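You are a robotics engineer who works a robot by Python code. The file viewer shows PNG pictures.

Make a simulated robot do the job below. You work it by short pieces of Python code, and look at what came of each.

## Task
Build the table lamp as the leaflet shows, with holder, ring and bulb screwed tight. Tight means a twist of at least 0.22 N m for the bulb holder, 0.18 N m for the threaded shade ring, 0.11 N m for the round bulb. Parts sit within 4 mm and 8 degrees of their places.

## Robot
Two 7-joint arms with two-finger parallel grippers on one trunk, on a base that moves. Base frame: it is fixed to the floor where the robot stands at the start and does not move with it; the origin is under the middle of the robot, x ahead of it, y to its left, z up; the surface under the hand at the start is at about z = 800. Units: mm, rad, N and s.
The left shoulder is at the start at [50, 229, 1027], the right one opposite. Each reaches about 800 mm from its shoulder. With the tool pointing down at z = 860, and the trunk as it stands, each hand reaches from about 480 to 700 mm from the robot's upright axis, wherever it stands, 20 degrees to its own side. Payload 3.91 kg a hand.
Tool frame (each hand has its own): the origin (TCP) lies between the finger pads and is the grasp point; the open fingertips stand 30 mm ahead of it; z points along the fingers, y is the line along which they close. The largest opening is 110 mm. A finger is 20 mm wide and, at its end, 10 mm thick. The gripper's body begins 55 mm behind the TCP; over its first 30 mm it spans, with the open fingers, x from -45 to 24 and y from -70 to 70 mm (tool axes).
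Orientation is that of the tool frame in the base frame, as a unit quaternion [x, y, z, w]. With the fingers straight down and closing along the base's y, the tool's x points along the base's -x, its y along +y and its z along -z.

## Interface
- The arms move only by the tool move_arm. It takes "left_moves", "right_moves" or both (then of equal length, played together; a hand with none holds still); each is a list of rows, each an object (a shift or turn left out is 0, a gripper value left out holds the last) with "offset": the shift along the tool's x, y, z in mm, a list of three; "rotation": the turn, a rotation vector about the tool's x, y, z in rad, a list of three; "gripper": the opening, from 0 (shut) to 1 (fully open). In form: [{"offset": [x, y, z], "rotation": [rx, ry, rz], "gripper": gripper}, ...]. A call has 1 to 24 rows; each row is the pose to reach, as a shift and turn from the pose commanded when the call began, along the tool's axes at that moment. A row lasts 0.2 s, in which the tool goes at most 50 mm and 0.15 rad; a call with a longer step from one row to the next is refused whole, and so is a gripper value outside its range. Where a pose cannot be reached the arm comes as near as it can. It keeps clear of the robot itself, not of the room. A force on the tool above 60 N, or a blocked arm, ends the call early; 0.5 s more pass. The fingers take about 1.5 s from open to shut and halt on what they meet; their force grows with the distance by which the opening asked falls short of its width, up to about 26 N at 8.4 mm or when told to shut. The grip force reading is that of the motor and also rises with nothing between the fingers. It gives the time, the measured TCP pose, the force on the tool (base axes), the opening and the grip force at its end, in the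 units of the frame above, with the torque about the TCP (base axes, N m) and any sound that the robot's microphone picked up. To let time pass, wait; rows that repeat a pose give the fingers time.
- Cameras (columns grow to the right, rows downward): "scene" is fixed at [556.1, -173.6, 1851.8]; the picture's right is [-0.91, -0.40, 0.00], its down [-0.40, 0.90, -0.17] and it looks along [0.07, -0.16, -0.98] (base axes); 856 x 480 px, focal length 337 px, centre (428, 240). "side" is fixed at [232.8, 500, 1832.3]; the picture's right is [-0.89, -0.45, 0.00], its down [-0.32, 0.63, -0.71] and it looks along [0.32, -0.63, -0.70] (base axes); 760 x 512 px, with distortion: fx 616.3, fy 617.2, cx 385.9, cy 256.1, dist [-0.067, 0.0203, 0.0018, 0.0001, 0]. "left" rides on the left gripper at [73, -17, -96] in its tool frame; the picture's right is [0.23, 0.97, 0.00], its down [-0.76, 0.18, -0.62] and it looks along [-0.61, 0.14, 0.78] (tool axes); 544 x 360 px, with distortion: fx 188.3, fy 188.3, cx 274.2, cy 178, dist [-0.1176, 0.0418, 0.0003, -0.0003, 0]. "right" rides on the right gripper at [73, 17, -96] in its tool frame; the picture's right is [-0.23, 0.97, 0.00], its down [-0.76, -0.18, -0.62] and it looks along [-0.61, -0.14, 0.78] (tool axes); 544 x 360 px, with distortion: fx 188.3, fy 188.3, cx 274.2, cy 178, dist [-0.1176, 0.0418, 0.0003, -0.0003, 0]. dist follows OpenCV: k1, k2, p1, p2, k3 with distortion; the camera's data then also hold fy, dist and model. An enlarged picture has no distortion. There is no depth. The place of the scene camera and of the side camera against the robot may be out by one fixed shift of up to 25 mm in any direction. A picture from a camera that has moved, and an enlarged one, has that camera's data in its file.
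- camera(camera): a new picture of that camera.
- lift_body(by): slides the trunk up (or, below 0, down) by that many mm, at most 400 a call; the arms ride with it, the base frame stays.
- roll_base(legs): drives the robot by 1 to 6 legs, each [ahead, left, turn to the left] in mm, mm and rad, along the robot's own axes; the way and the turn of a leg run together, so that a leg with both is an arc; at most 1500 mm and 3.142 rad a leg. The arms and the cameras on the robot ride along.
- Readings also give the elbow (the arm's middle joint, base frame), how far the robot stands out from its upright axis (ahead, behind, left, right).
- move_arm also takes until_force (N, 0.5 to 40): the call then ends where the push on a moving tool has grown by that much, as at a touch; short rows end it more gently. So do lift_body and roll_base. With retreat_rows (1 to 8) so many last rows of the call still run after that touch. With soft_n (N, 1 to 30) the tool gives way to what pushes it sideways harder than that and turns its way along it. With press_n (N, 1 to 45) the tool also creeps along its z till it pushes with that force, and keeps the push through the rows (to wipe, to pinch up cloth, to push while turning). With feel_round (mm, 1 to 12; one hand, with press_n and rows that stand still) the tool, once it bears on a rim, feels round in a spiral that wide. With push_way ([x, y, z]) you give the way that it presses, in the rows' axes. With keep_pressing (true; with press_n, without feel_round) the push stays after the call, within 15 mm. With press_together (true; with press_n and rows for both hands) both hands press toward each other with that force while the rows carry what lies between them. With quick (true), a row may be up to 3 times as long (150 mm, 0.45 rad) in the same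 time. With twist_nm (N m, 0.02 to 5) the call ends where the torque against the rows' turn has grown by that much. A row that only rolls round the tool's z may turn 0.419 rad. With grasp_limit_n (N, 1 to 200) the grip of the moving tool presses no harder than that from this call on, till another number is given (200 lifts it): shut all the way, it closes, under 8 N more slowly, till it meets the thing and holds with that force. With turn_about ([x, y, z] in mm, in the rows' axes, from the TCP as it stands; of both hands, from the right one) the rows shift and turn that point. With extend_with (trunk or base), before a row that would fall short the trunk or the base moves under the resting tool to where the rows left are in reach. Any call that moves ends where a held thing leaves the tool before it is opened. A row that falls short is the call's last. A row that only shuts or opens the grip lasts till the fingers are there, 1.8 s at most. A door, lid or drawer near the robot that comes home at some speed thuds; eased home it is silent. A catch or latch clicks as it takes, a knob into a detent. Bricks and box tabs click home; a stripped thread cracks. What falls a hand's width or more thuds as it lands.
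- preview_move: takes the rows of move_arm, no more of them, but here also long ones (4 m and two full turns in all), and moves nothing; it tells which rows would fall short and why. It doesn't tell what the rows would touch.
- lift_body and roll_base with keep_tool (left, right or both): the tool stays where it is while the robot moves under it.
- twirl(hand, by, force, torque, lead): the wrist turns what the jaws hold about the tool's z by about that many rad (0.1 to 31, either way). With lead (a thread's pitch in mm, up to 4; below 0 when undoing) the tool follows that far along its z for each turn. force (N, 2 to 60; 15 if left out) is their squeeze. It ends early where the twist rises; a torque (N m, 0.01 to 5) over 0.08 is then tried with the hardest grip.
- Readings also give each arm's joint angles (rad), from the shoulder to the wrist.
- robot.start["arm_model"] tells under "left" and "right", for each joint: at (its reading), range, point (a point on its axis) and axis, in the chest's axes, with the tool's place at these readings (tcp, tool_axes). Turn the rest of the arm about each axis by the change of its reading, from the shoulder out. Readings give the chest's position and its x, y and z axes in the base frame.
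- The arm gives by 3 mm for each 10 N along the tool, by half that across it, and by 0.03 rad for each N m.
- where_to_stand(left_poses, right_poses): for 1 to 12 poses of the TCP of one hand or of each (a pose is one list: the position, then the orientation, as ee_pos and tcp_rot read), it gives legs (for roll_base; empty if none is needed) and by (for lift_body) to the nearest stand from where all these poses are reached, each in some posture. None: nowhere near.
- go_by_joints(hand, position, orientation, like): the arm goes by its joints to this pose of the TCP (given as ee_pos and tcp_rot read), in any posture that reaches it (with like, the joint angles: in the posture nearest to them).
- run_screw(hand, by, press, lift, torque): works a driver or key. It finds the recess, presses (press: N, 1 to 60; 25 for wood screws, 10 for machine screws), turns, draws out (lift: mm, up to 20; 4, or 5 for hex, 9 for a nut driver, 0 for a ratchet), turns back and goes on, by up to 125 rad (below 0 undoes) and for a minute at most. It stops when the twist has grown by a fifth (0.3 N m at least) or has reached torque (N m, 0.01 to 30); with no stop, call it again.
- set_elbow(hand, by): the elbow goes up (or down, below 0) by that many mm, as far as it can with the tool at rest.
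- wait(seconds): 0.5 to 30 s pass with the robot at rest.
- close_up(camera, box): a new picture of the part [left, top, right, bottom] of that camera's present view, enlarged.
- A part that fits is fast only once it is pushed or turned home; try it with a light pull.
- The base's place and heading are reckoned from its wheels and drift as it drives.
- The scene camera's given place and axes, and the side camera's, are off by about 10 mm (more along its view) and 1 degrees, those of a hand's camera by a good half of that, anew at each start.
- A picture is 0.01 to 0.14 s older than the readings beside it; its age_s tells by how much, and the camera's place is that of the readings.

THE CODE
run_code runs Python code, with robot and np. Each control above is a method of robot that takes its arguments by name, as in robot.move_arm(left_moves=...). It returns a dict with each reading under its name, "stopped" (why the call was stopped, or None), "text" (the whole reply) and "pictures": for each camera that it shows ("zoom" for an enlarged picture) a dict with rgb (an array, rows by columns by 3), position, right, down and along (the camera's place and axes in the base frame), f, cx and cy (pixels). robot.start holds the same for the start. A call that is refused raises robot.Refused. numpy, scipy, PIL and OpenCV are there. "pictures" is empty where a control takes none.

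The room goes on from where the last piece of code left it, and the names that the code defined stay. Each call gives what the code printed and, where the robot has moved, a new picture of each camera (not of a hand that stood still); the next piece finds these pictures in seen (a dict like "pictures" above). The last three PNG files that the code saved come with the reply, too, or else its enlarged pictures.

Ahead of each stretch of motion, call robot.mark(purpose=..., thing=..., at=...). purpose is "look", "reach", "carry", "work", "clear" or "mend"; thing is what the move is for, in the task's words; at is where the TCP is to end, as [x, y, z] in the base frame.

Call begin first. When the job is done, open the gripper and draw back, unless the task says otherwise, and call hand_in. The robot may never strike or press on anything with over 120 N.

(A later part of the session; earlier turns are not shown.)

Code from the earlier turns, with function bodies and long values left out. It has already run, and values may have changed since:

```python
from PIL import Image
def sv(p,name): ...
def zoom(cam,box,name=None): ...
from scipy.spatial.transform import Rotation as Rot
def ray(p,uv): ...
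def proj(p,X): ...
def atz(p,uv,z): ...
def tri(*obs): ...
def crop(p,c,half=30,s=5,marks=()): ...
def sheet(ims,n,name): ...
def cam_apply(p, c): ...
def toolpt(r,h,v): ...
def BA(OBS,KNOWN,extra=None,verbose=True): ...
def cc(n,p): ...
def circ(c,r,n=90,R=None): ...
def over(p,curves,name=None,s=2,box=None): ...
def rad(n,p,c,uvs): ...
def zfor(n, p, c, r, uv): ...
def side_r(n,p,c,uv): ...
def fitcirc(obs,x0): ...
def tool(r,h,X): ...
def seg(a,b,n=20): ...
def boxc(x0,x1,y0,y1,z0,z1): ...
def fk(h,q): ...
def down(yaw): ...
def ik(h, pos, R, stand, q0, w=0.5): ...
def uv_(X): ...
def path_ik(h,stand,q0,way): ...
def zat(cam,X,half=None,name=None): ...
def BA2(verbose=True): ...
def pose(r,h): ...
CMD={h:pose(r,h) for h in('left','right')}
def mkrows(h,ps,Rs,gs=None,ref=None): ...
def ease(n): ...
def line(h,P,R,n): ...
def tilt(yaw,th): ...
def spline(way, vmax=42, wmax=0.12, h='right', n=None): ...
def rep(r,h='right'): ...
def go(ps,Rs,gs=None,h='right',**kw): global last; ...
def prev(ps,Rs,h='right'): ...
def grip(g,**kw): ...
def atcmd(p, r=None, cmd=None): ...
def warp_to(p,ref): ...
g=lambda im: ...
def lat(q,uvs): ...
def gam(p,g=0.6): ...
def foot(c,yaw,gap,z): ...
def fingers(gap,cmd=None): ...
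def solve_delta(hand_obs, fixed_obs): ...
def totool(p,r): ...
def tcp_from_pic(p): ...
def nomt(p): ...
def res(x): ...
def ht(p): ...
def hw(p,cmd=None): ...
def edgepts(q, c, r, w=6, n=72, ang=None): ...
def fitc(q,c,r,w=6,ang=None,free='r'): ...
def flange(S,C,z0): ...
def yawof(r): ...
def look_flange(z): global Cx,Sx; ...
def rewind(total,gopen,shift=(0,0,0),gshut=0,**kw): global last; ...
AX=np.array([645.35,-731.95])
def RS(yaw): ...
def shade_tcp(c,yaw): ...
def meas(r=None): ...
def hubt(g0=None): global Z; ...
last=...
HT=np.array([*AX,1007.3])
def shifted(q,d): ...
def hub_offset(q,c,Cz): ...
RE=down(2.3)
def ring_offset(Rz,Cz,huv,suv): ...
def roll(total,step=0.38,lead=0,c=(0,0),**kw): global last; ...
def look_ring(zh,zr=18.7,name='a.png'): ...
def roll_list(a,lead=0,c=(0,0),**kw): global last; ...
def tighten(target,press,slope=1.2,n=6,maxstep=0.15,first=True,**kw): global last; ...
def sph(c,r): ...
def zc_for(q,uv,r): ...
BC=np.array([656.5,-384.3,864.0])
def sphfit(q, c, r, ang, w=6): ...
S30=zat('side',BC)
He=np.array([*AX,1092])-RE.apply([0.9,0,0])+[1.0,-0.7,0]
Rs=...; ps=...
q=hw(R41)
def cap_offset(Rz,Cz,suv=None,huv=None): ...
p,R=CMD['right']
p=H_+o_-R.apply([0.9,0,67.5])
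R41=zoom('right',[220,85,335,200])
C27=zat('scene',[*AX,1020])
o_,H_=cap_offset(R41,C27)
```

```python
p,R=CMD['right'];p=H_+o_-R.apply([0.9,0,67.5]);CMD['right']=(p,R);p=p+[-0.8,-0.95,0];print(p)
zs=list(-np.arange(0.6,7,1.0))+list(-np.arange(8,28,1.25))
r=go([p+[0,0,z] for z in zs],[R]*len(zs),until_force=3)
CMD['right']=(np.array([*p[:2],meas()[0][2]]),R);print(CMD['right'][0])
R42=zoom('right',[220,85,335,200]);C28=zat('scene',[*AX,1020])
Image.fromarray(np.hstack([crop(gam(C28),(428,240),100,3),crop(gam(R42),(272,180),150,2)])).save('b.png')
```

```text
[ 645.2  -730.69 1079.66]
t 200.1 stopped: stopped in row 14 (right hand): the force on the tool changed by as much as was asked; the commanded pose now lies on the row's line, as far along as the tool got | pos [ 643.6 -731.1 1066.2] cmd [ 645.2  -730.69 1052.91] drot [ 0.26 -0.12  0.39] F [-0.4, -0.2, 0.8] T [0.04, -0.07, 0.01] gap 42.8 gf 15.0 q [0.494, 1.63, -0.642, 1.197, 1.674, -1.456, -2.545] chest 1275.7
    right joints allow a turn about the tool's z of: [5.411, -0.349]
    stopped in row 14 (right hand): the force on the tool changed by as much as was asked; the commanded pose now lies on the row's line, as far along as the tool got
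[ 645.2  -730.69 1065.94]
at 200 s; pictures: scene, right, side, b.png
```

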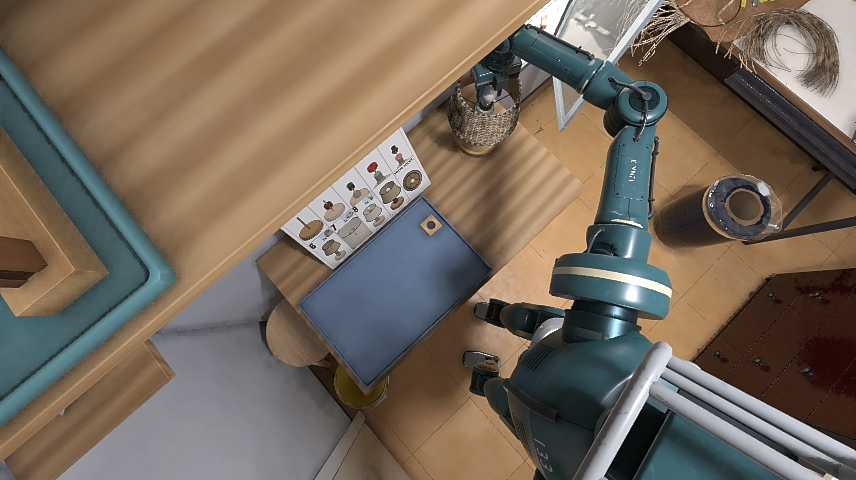

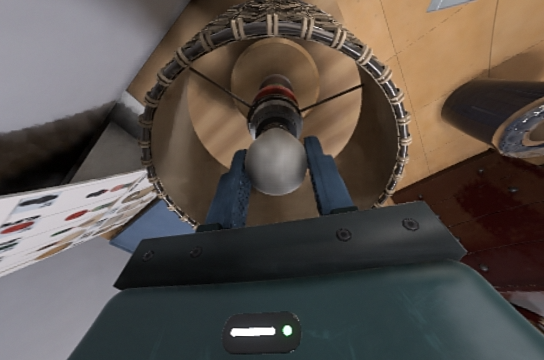

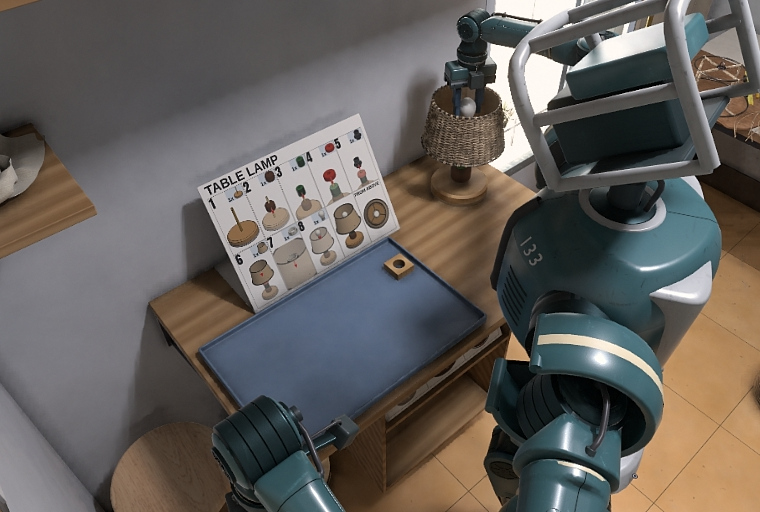

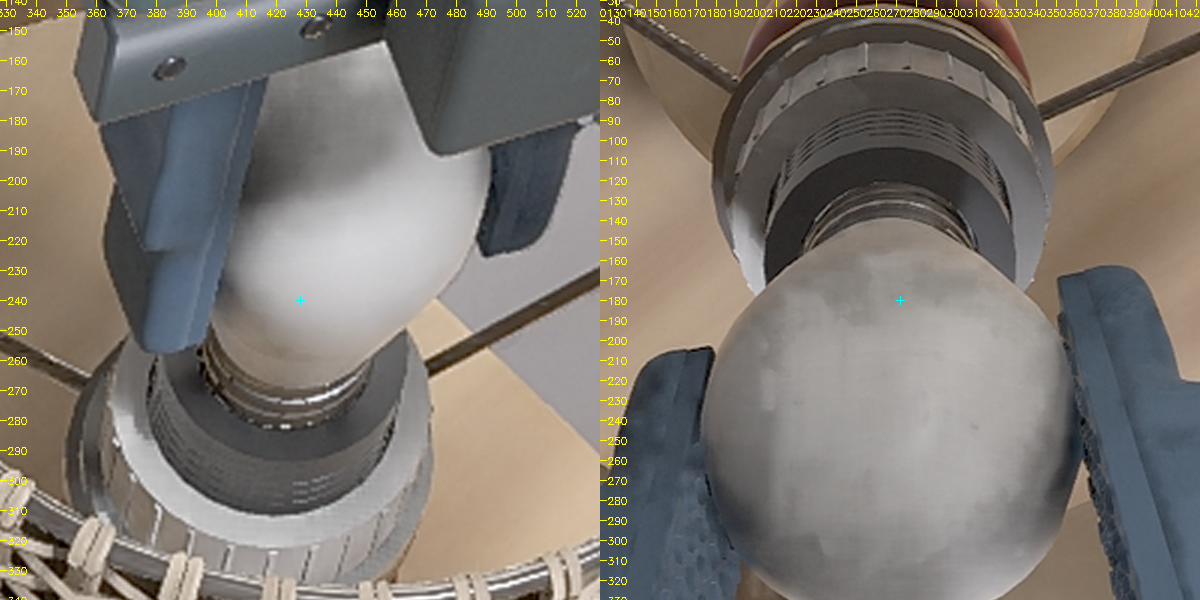

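```python
def look_bulb(zh,zb=15,name='a.png'):
    Z=zoom('right',[220,85,335,200]);q=ht(Z)
    # holder top lies near the tool axis: fit its outer edge with free height, and the ring's top edge
    hs=[fitc(q,np.array([0.4,0,zh+dz]),18.9,4,ang=np.arange(-95,96,4),free='z') for dz in(-4,0,4)]
    h,_,e=min(hs,key=lambda b:b[2]+0.02*abs(b[0][2]-zh)+0.05*np.hypot(*b[0][:2]))
    cb,rr,e2=sphfit(q,[0.4,0,zb],22.7,np.arange(25,156,4),8)
    S=zat('side',[*AX,1060]);qs=cc('side',S)
    print('holder top (tool)',h,round(e,2),'globe',cb,round(rr,1),round(e2,2),'tcp z',meas()[0][2].round(1))
    Image.fromarray(np.hstack([over(gam(q),[circ(h,18.9,30)],None,2,(120,0,420,358))[:700],crop(gam(S),(380,255),175,2)])).save(name);return h,cb
h,cb=look_bulb(58.6,name='a.png')
robot.mark(purpose='work',thing='round bulb',at=[*AX.tolist(),1056])
r=roll(5.3,step=0.34,lead=2.5,c=(0.8,0),press_n=3,twist_nm=0.08)
h,cb=look_bulb(56,name='b.png')
```

```text
holder top (tool) [ 1.42 -0.48 57.86] 0.07 globe [ 1.4  -0.72 15.58] 23.7 0.11 tcp z 1065.9
t 203.7 stopped: None | pos [ 643.6 -730.8 1062.6] cmd [ 644.94 -731.4  1062.6 ] drot [0. 0. 0.] F [2.2, -2.7, 3.5] T [0.04, 0.05, 0.06] gap 42.8 gf 15.2 q [0.435, 1.635, -0.606, 1.197, 1.688, -1.433, 2.759] chest 1275.8
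    right joints allow a turn about the tool's z of: [0.175, -5.76]
holder top (tool) [ 1.18 -0.64 55.27] 0.06 globe [ 1.41 -0.72 15.59] 23.8 0.09 tcp z 1063.1
at 204 s; pictures: scene, right, side, a.png, b.png
```

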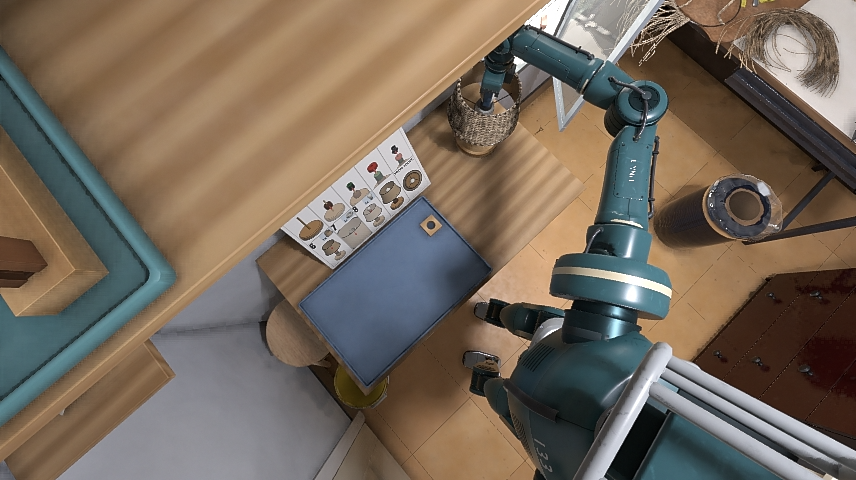

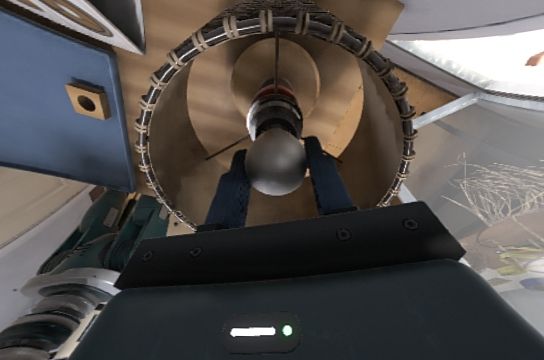

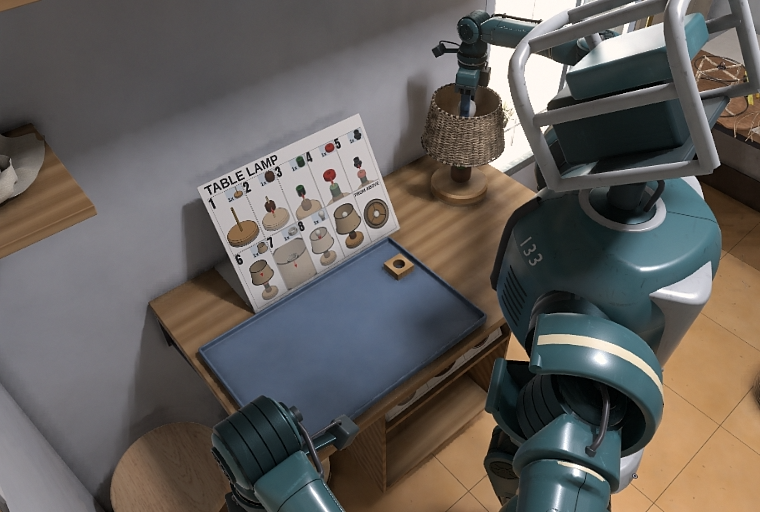

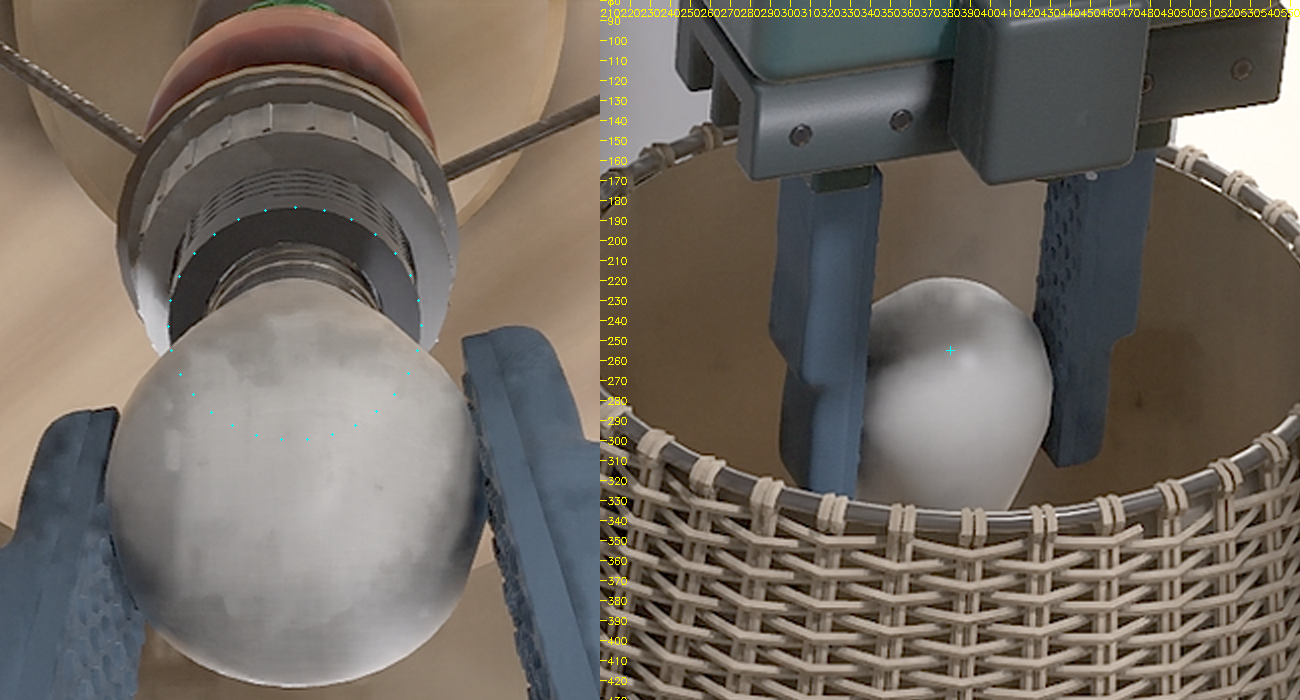

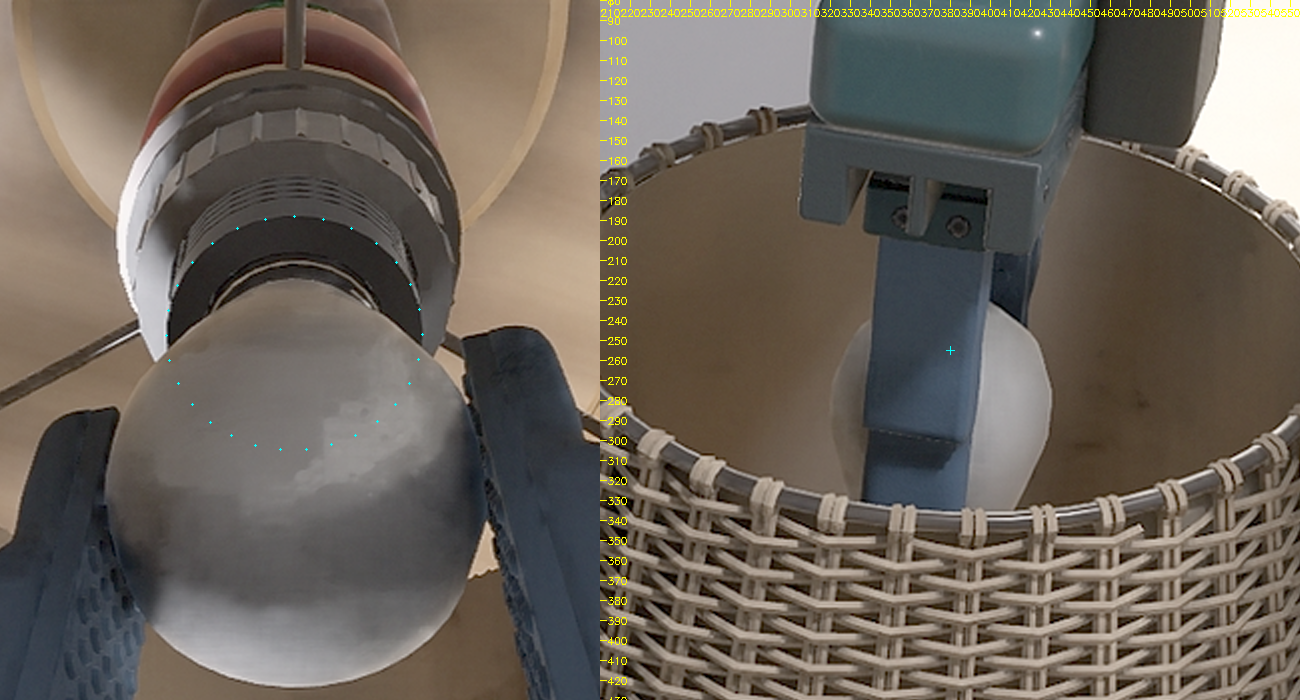

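```python
F=np.array(last['right_force']);sh=CMD['right'][1].apply([1.0,0,0])+[0.13*F[0],0.13*F[1],1.2]
r=rewind(5.55,0.5,sh)
h,cb=look_bulb(55.3)
if not r['stopped']:
    r=roll(5.55,step=0.235,lead=3.5,press_n=3,twist_nm=0.07)
    h,cb=look_bulb(52.3,name='b.png')
```

```text
t 208.9 stopped: None | pos [ 645.2 -732.4 1062.5] cmd [ 646.22 -731.61 1063.8 ] drot [-0.   -0.    0.38] F [0.2, -0.3, -0.3] T [-0.05, 0.01, -0.02] gap 42.9 gf 15.6 q [0.454, 1.616, -0.597, 1.18, 1.665, -1.457, -2.801] chest 1275.8
    right joints allow a turn about the tool's z of: [5.76, -0.175]
holder top (tool) [-1.2  -0.41 54.73] 0.06 globe [-0.8  -0.5  14.13] 23.1 0.18 tcp z 1061.9
t 214.2 stopped: None | pos [ 645.9 -733.  1060. ] cmd [ 646.22 -731.61 1060.  ] drot [ 0.12 -0.11  0.  ] F [0.8, 2.1, 3.1] T [0.09, -0.08, 0.0] gap 42.9 gf 15.5 q [0.407, 1.613, -0.559, 1.176, 1.667, -1.447, 2.756] chest 1275.2
    right joints allow a turn about the tool's z of: [0.175, -5.76]
holder top (tool) [-1.21 -0.51 51.24] 0.06 globe [-0.01 -0.51 14.67] 24.0 0.1 tcp z 1059.4
at 214 s; pictures: scene, right, side, a.png, b.png
```

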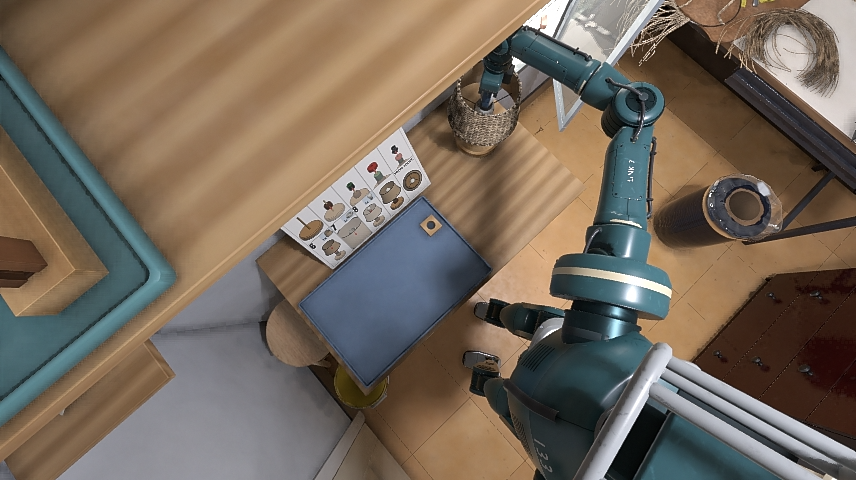

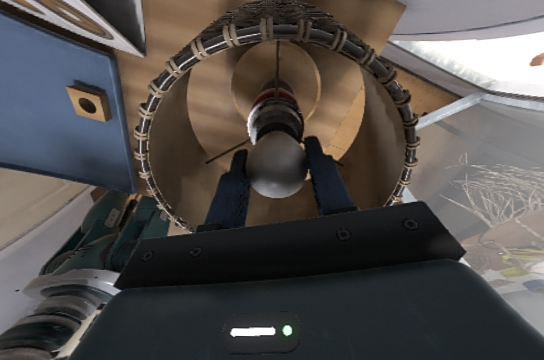

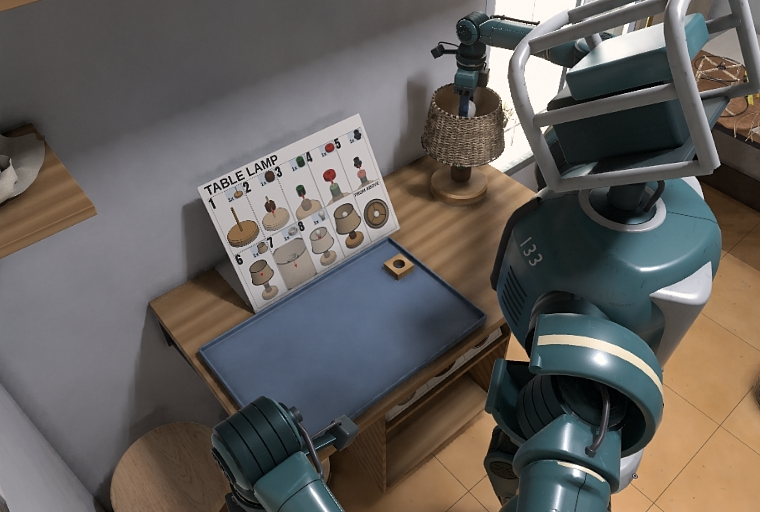

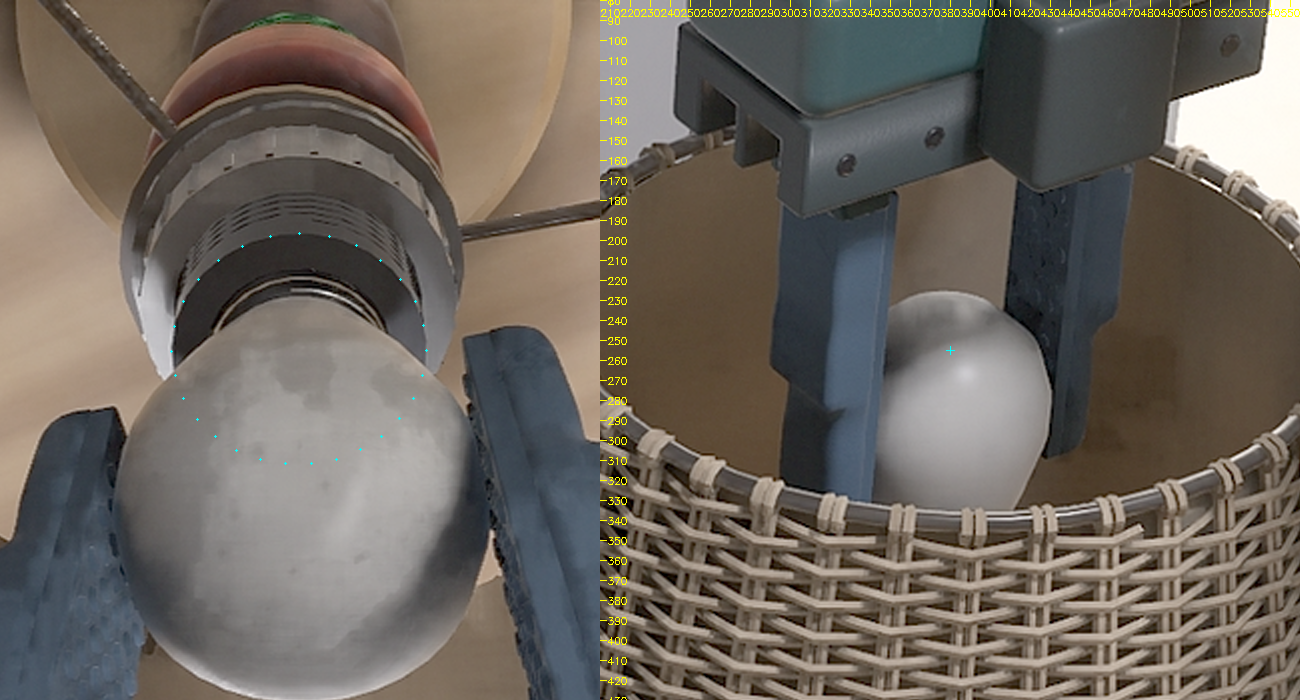

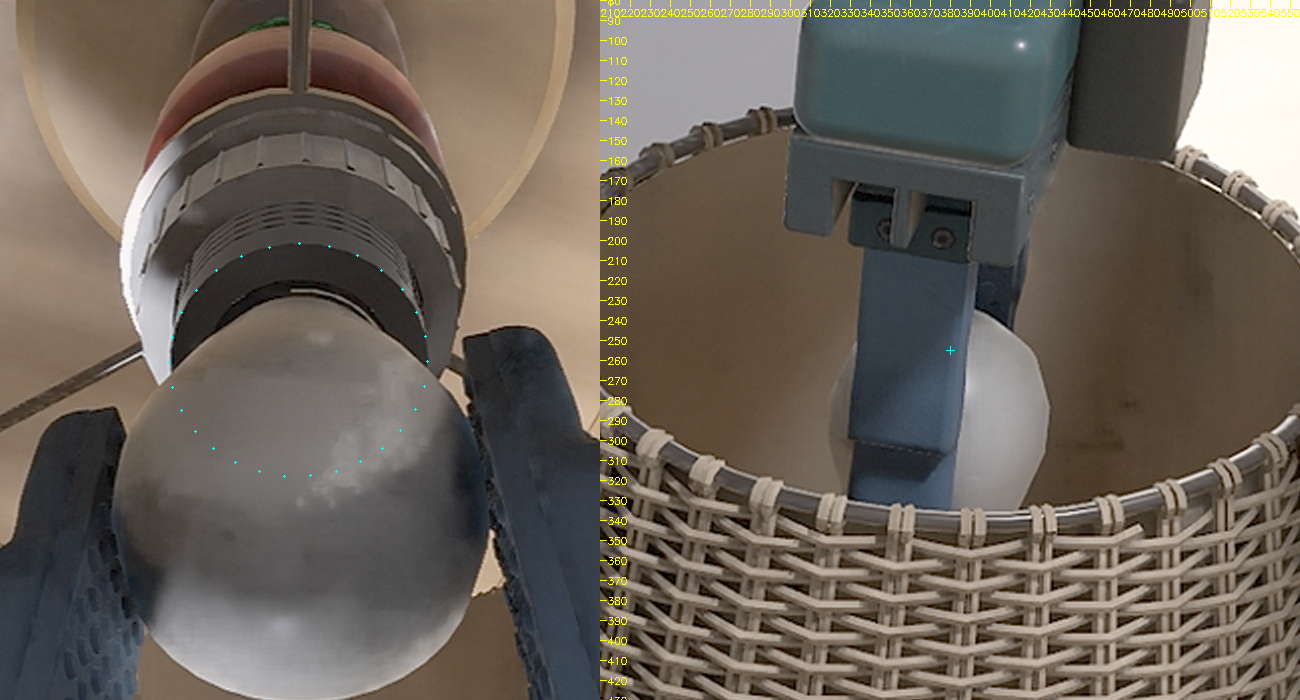

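```python
for i in range(2):
    F=np.array(last['right_force']);sh=0.4*CMD['right'][1].apply([h[0],0,0])+[0.08*F[0],0.08*F[1],1.3]
    r=rewind(5.4 if i==0 else 4.3,0.5,sh)
    if r['stopped']: break
    h,cb=look_bulb(h[2])
    r=roll(4.3,step=0.18,lead=3.5,c=(float(np.clip(h[0],-1.5,1.5)),0),press_n=3,twist_nm=0.07)
    h,cb=look_bulb(h[2]-2,name='b.png')
    if r['stopped']: break
```

```text
t 219.5 stopped: None | pos [ 646.2 -731.4 1059. ] cmd [ 645.8  -731.51 1061.3 ] drot [0.23 0.28 0.49] F [-1.3, 3.2, -0.2] T [-0.02, -0.05, 0.0] gap 43.1 gf 15.4 q [0.428, 1.611, -0.579, 1.175, 1.667, -1.45, -2.651] chest 1275.2
    right joints allow a turn about the tool's z of: [5.585, -0.349]
holder top (tool) [-0.59  0.13 50.94] 0.06 globe [-0.23  0.15 14.59] 23.9 0.11 tcp z 1057.9
t 224.8 stopped: None | pos [ 644.5 -731.2 1055.9] cmd [ 645.56 -730.55 1055.9 ] drot [0.09 0.07 0.  ] F [-1.2, 3.0, 2.2] T [0.02, 0.04, 0.02] gap 43.1 gf 14.7 q [0.386, 1.623, -0.564, 1.187, 1.686, -1.426, 1.653] chest 1275.2
    right joints allow a turn about the tool's z of: [1.222, -4.538]
holder top (tool) [-0.83  0.11 48.92] 0.05 globe [-0.4   0.13 14.48] 23.8 0.13 tcp z 1056.0
t 229.5 stopped: None | pos [ 644.3 -733.  1055.5] cmd [ 645.36 -730.63 1057.2 ] drot [-0.28  0.23 -0.07] F [-1.0, -0.9, 1.8] T [-0.03, 0.04, -0.01] gap 43.1 gf 15.4 q [0.405, 1.618, -0.576, 1.185, 1.672, -1.433, -2.644] chest 1275.5
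    right joints allow a turn about the tool's z of: [5.585, -0.349]
holder top (tool) [-0.36 -0.44 47.82] 0.05 globe [-0.3  -0.38 14.48] 24.0 0.1 tcp z 1055.8
t 234.0 stopped: stopped in row 21 (right hand): the torque grew by the amount asked; the commanded pose is now the measured one | pos [ 643.8 -730.6 1054.4] cmd [ 644.87 -730.08 1054.4 ] drot [ 0.2  -0.11 -0.  ] F [0.6, 0.4, -0.3] T [0.04, -0.02, -0.11] gap 43.1 gf 15.1 q [0.374, 1.628, -0.567, 1.19, 1.698, -1.412, 0.71] chest 1275.4
    right joints allow a turn about the tool's z of: [2.269, -3.665]
    stopped in row 21 (right hand): the torque grew by the amount asked; the commanded pose is now the measured one
holder top (tool) [-0.38 -0.43 45.69] 0.06 globe [-0.51 -0.35 14.35] 23.8 0.11 tcp z 1053.4
at 234 s; pictures: scene, right, side, a.png, b.png
```

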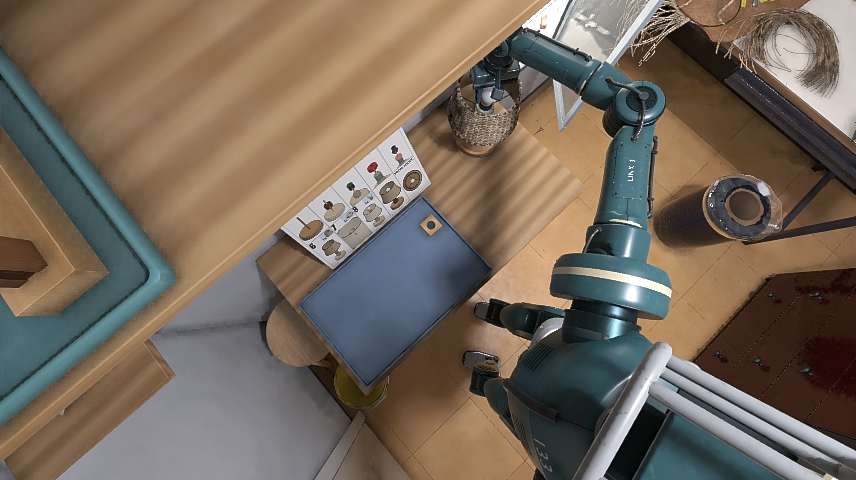

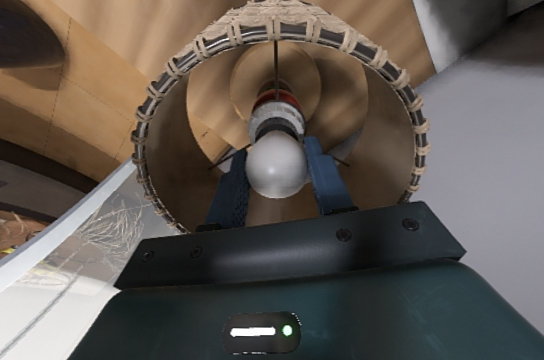

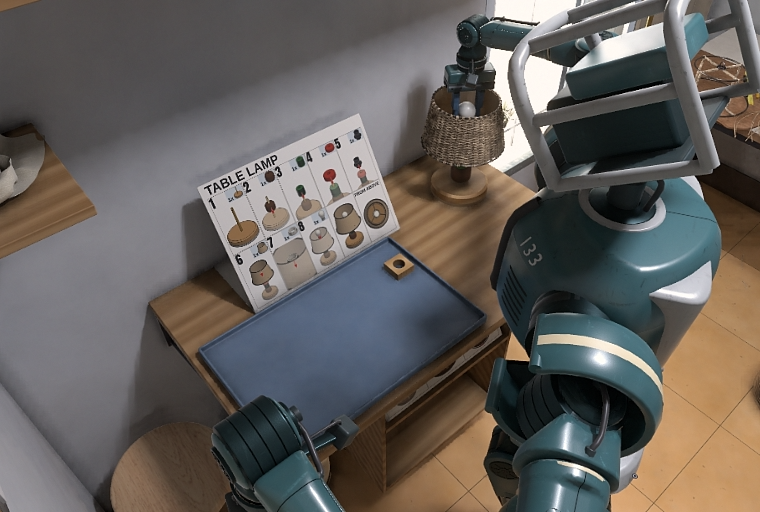

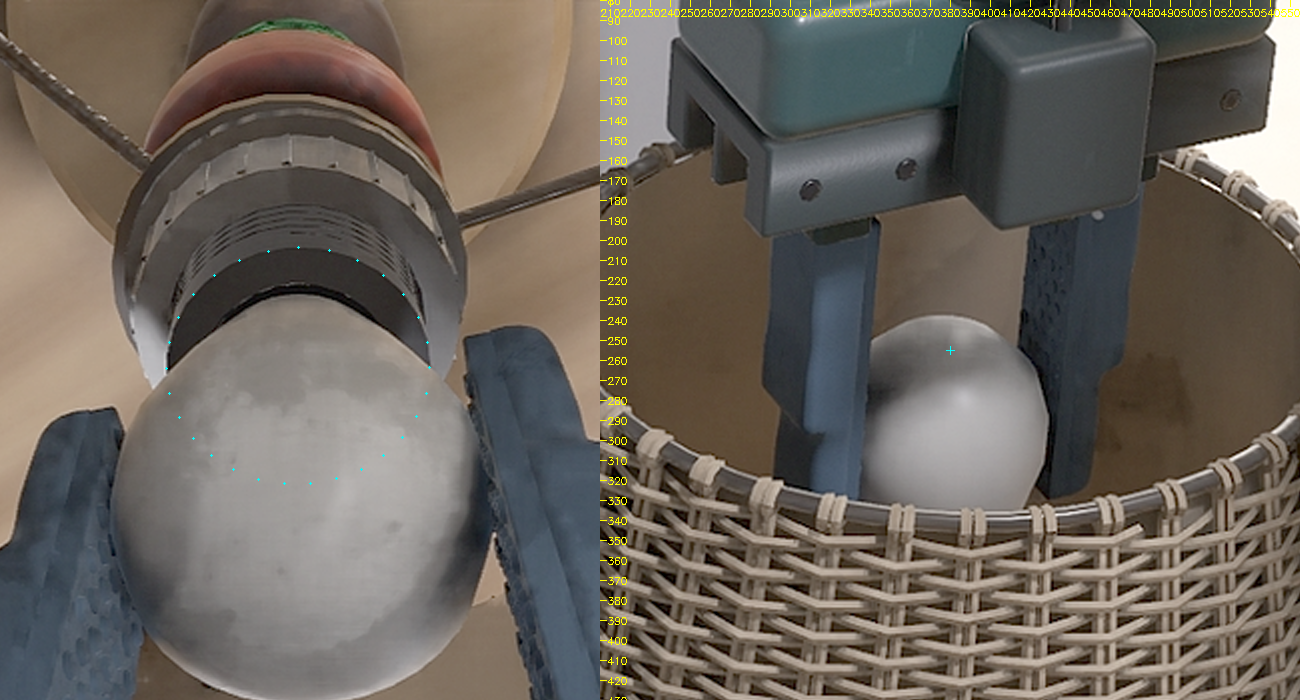

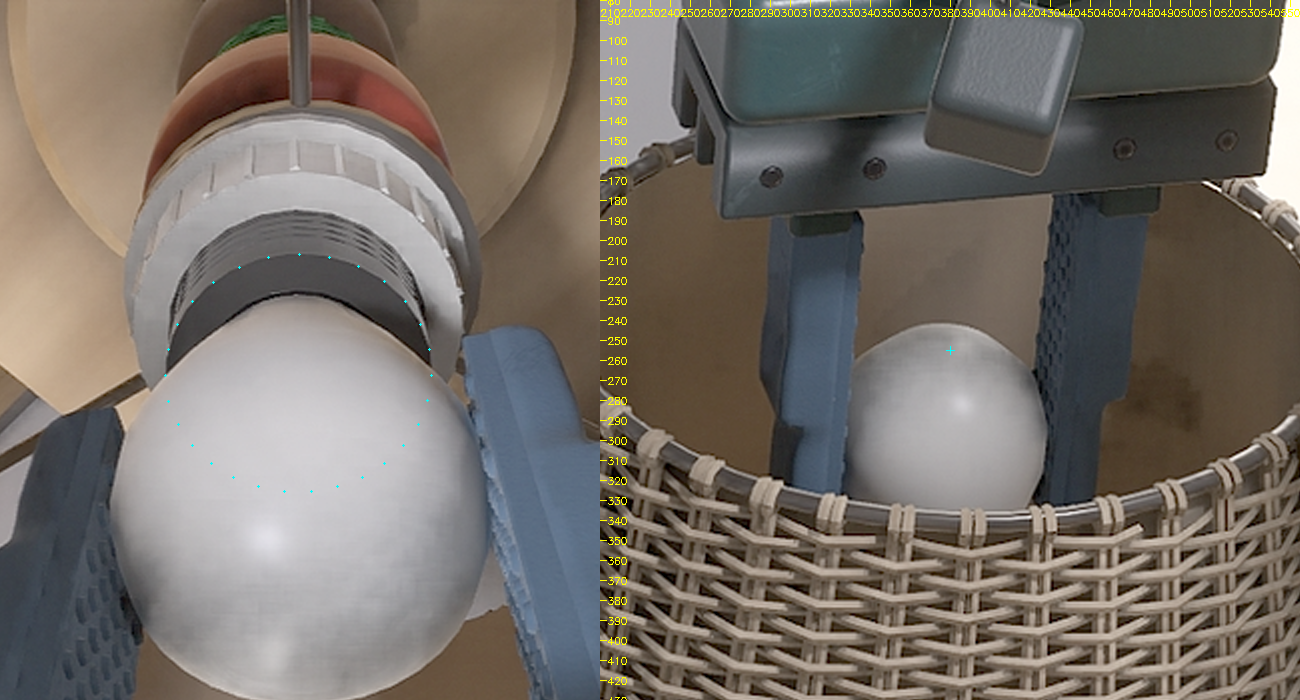

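```python
r=tighten(0.175,3,slope=1.0,n=7,maxstep=0.07)
h,cb=look_bulb(h[2],name='b.png')
```

```text
t 235.1 stopped: None | pos [ 643.8 -730.5 1054.4] cmd [ 644.87 -730.08 1054.4 ] drot [ 0.2  -0.11 -0.  ] F [-0.6, -0.6, 3.0] T [0.02, 0.06, 0.16] gap 43.1 gf 15.2 q [0.374, 1.627, -0.567, 1.189, 1.696, -1.412, 0.77] chest 1275.5
    right joints allow a turn about the tool's z of: [2.094, -3.665]
t 235.8 stopped: None | pos [ 643.9 -730.5 1054.3] cmd [ 644.87 -730.08 1054.3 ] drot [ 0.2  -0.12 -0.  ] F [0.8, -0.7, 1.9] T [0.0, 0.0, 0.13] gap 43.1 gf 15.3 q [0.374, 1.628, -0.567, 1.19, 1.698, -1.412, 0.81] chest 1275.4
    right joints allow a turn about the tool's z of: [2.094, -3.665]
t 236.6 stopped: None | pos [ 643.9 -730.5 1054.3] cmd [ 644.87 -730.08 1054.3 ] drot [ 0.25 -0.02 -0.  ] F [0.2, -0.6, 2.7] T [-0.02, 0.02, 0.18] gap 43.1 gf 15.4 q [0.372, 1.628, -0.567, 1.192, 1.698, -1.41, 0.878] chest 1275.5
    right joints allow a turn about the tool's z of: [2.094, -3.84]
[(0.07, 0.16), (0.11, 0.13), (0.175, 0.18)]
holder top (tool) [-0.31 -0.39 45.5 ] 0.06 globe [-0.54 -0.37 14.32] 23.7 0.11 tcp z 1053.7
at 237 s; pictures: scene, right, side, b.png
```

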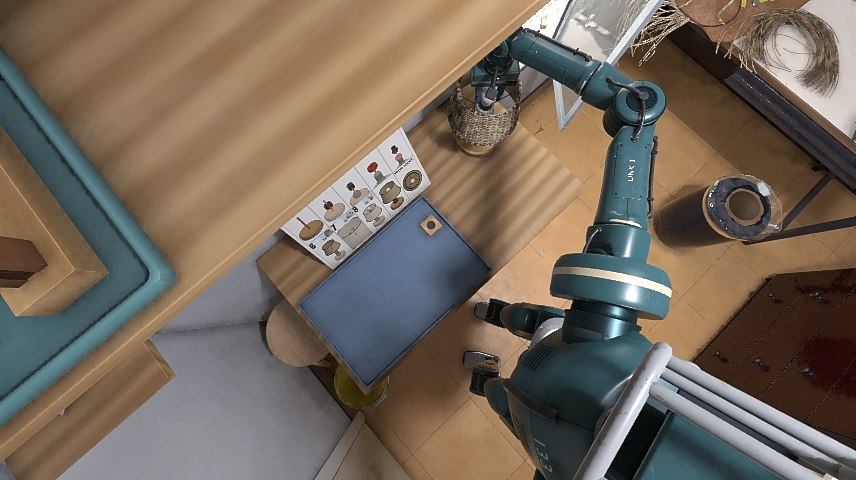

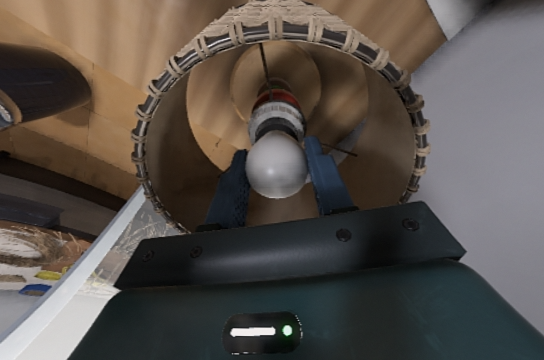

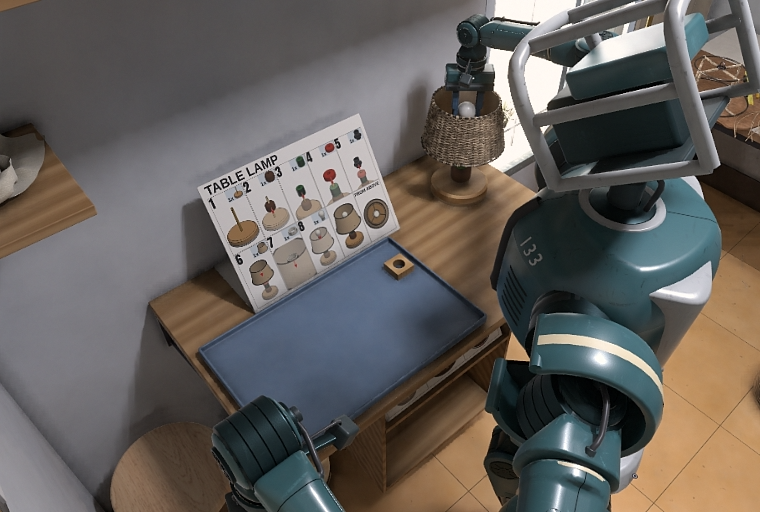

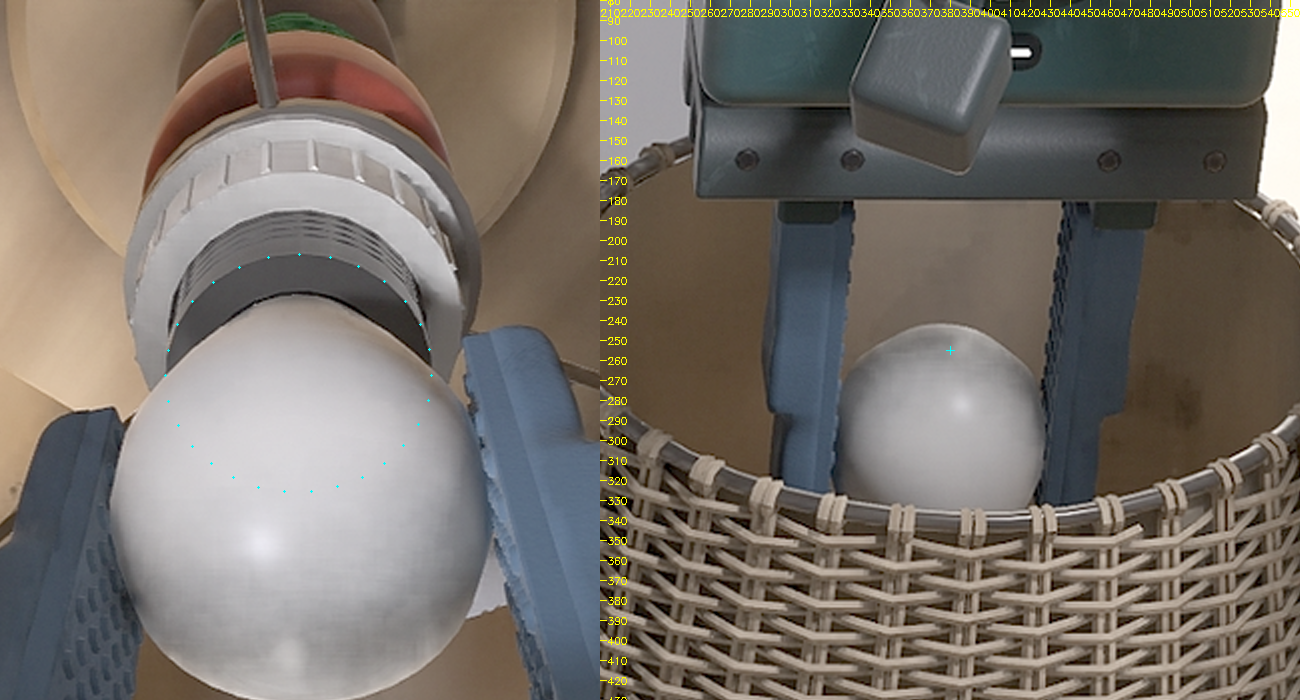

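```python
Ts=[]
for i in range(3):
    r=robot.wait(seconds=0.5);last=r;Ts.append(r['right_wrist_torque'][2])
print(Ts);rep(r)
```

```text
[0.17, 0.15, 0.14]
t 238.2 stopped: None | pos [ 643.9 -730.5 1054.3] cmd [ 644.87 -730.08 1054.3 ] drot [ 0.19 -0.12 -0.  ] F [-0.1, -0.7, 2.5] T [0.0, -0.01, 0.14] gap 43.1 gf 15.4 q [0.372, 1.628, -0.567, 1.192, 1.698, -1.408, 0.88] chest 1275.5
    right_mean force: [0.79, -0.73, 2.55]
at 238 s; pictures: scene, side
```

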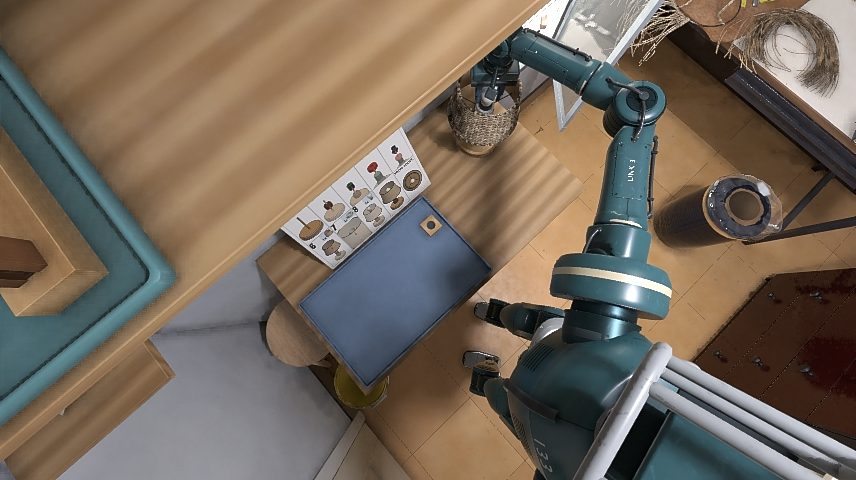

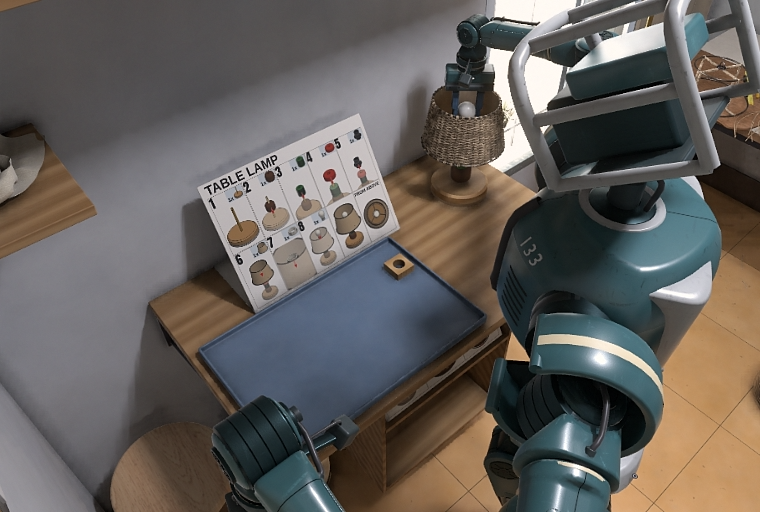

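```python
r=roll(0.08,step=0.04,press_n=3)
T=r['right_wrist_torque'][2]
if T>=0.15 and 'sound' not in r['text'] and not r['stopped']:
    M=meas();y0=yawof(r);CMD['right']=(M[0],Rot.from_euler('z',-0.01)*M[1]);p0=M[0]
    robot.mark(purpose='clear',thing='round bulb',at=[520,-560,1140])
    r=grip(0.62)
    ps,Rs=spline([(p0+[0,0,30],down(y0)),(p0+[0,0,68],down(y0)),(p0+[-30,40,90],down(y0+0.1)),([520,-560,1140],down(y0+0.4))],vmax=40);prev(ps,Rs)
    r=go(ps,Rs,[0.62]*4+[1.0]*(len(ps)-4))
    Sf=zat('side',[*AX,950],half=110,name='a.png');Cf=zat('scene',[*AX,1000],name='b.png')
```

```text
t 238.9 stopped: None | pos [ 643.9 -730.5 1054.3] cmd [ 644.87 -730.08 1054.3 ] drot [ 0.03 -0.16  0.  ] F [0.5, -0.2, 2.3] T [0.01, 0.03, 0.22] gap 43.1 gf 15.5 q [0.372, 1.63, -0.567, 1.192, 1.698, -1.408, 0.953] chest 1275.5
    right joints allow a turn about the tool's z of: [1.92, -3.84]
t 239.7 stopped: None | pos [ 643.8 -730.6 1052.4] cmd [ 644.79 -731.73 1053.79] drot [0.15 0.08 0.13] F [0.8, 0.3, -0.3] T [-0.01, -0.04, 0.01] gap 68.0 gf 0.0 q [0.37, 1.63, -0.571, 1.194, 1.702, -1.403, 0.963] chest 1275.5
    right_mean force: [0.45, -0.29, 0.65]
    right joints allow a turn about the tool's z of: [1.92, -3.84]
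10 every row is in reach
t 242.3 stopped: None | pos [ 517.7 -558.1 1138.9] cmd [ 520. -560. 1140.] drot [ 0.11 -0.04 -0.01] F [0.0, 0.5, 0.1] T [-0.01, -0.01, 0.0] gap 109.9 gf 0.0 q [0.724, 2.222, -0.908, 2.182, 1.934, -1.253, 1.038] chest 1275.5
    right joints allow a turn about the tool's z of: [2.269, -4.014]
at 242 s; pictures: scene, right, side, a.png, b.png
```

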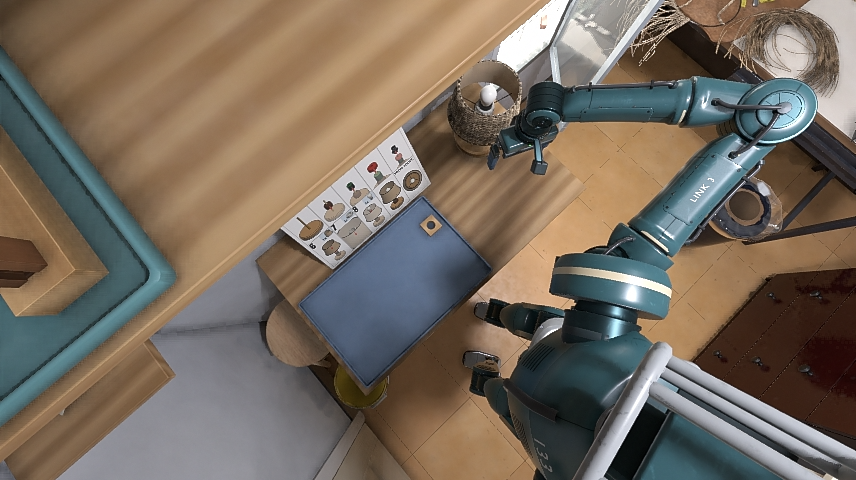

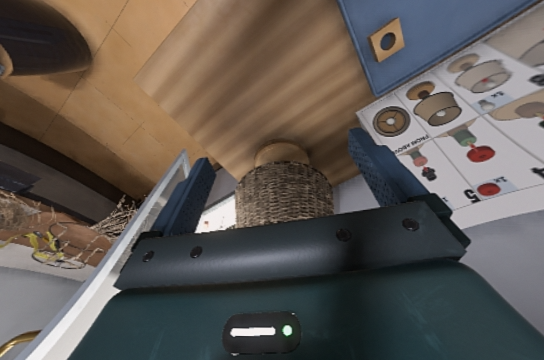

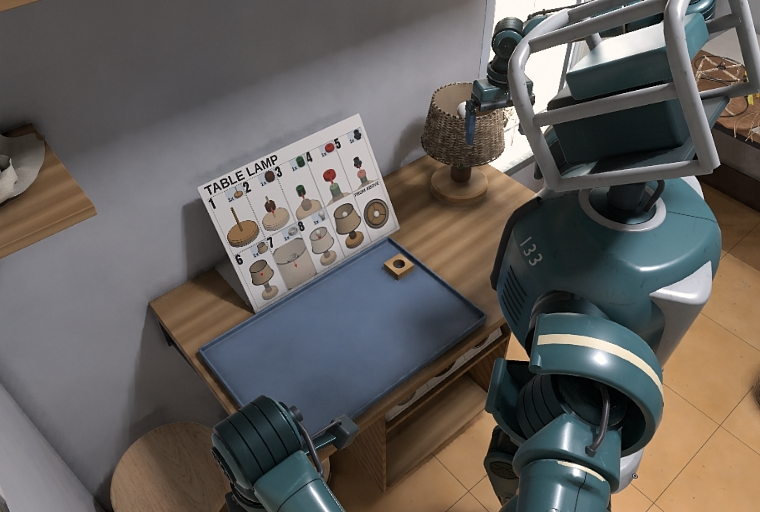

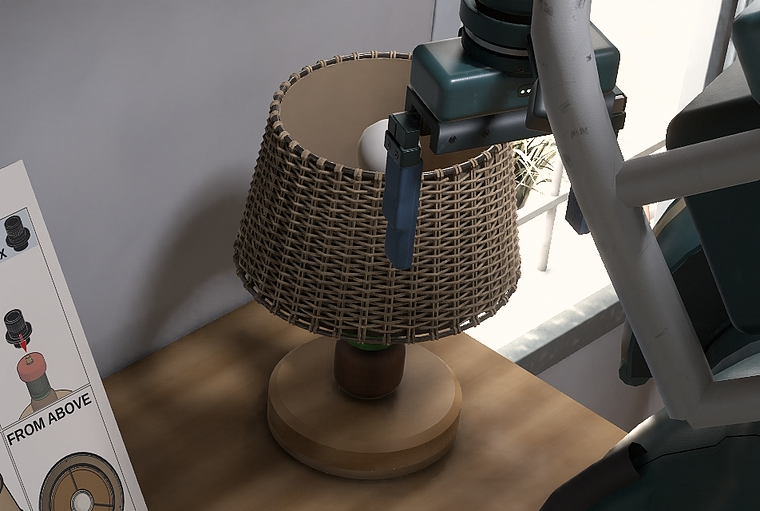

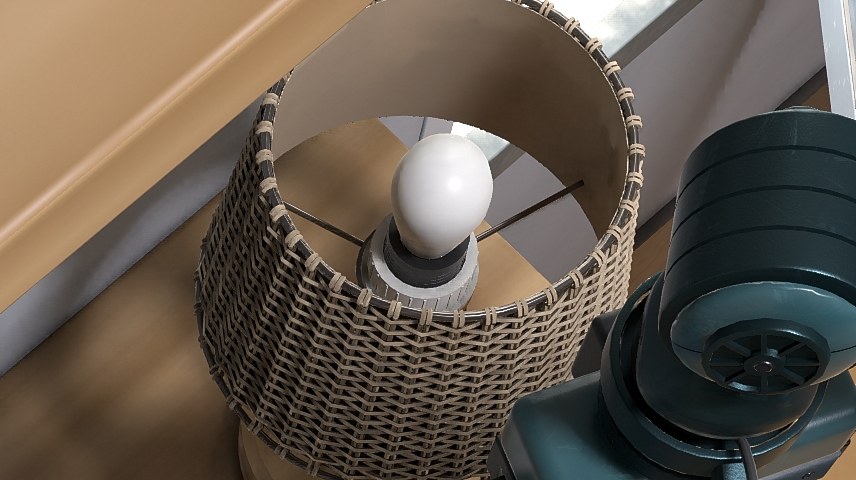

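```python
t,e=fitcirc([('scene',Cf,[(264,150),(636,165),(440,318),(312,262),(567,284),(595,48)]),('side',Sf,[(274,112),(360,54),(380,176),(305,159),(480,160),(300,74)])],[*AX,1070,80]);print('shade top',t,t[:2]-AX,e)
c,rr,e=sphfit(cc('scene',Cf),[*AX,1039],22.7,np.arange(170,371,5),4);print('bulb',c-[*AX,1039],rr,e)
```

```text
shade top [ 647.26 -731.69 1070.68   81.39] [1.91 0.26] 3.449955384204287
bulb [ 0.38 -1.14  0.81] 22.427578728300002 0.10920469168547697
at 242 s; pictures: none, as the robot has not moved
```

Request:
hand_in()

```text
Handed in.
```

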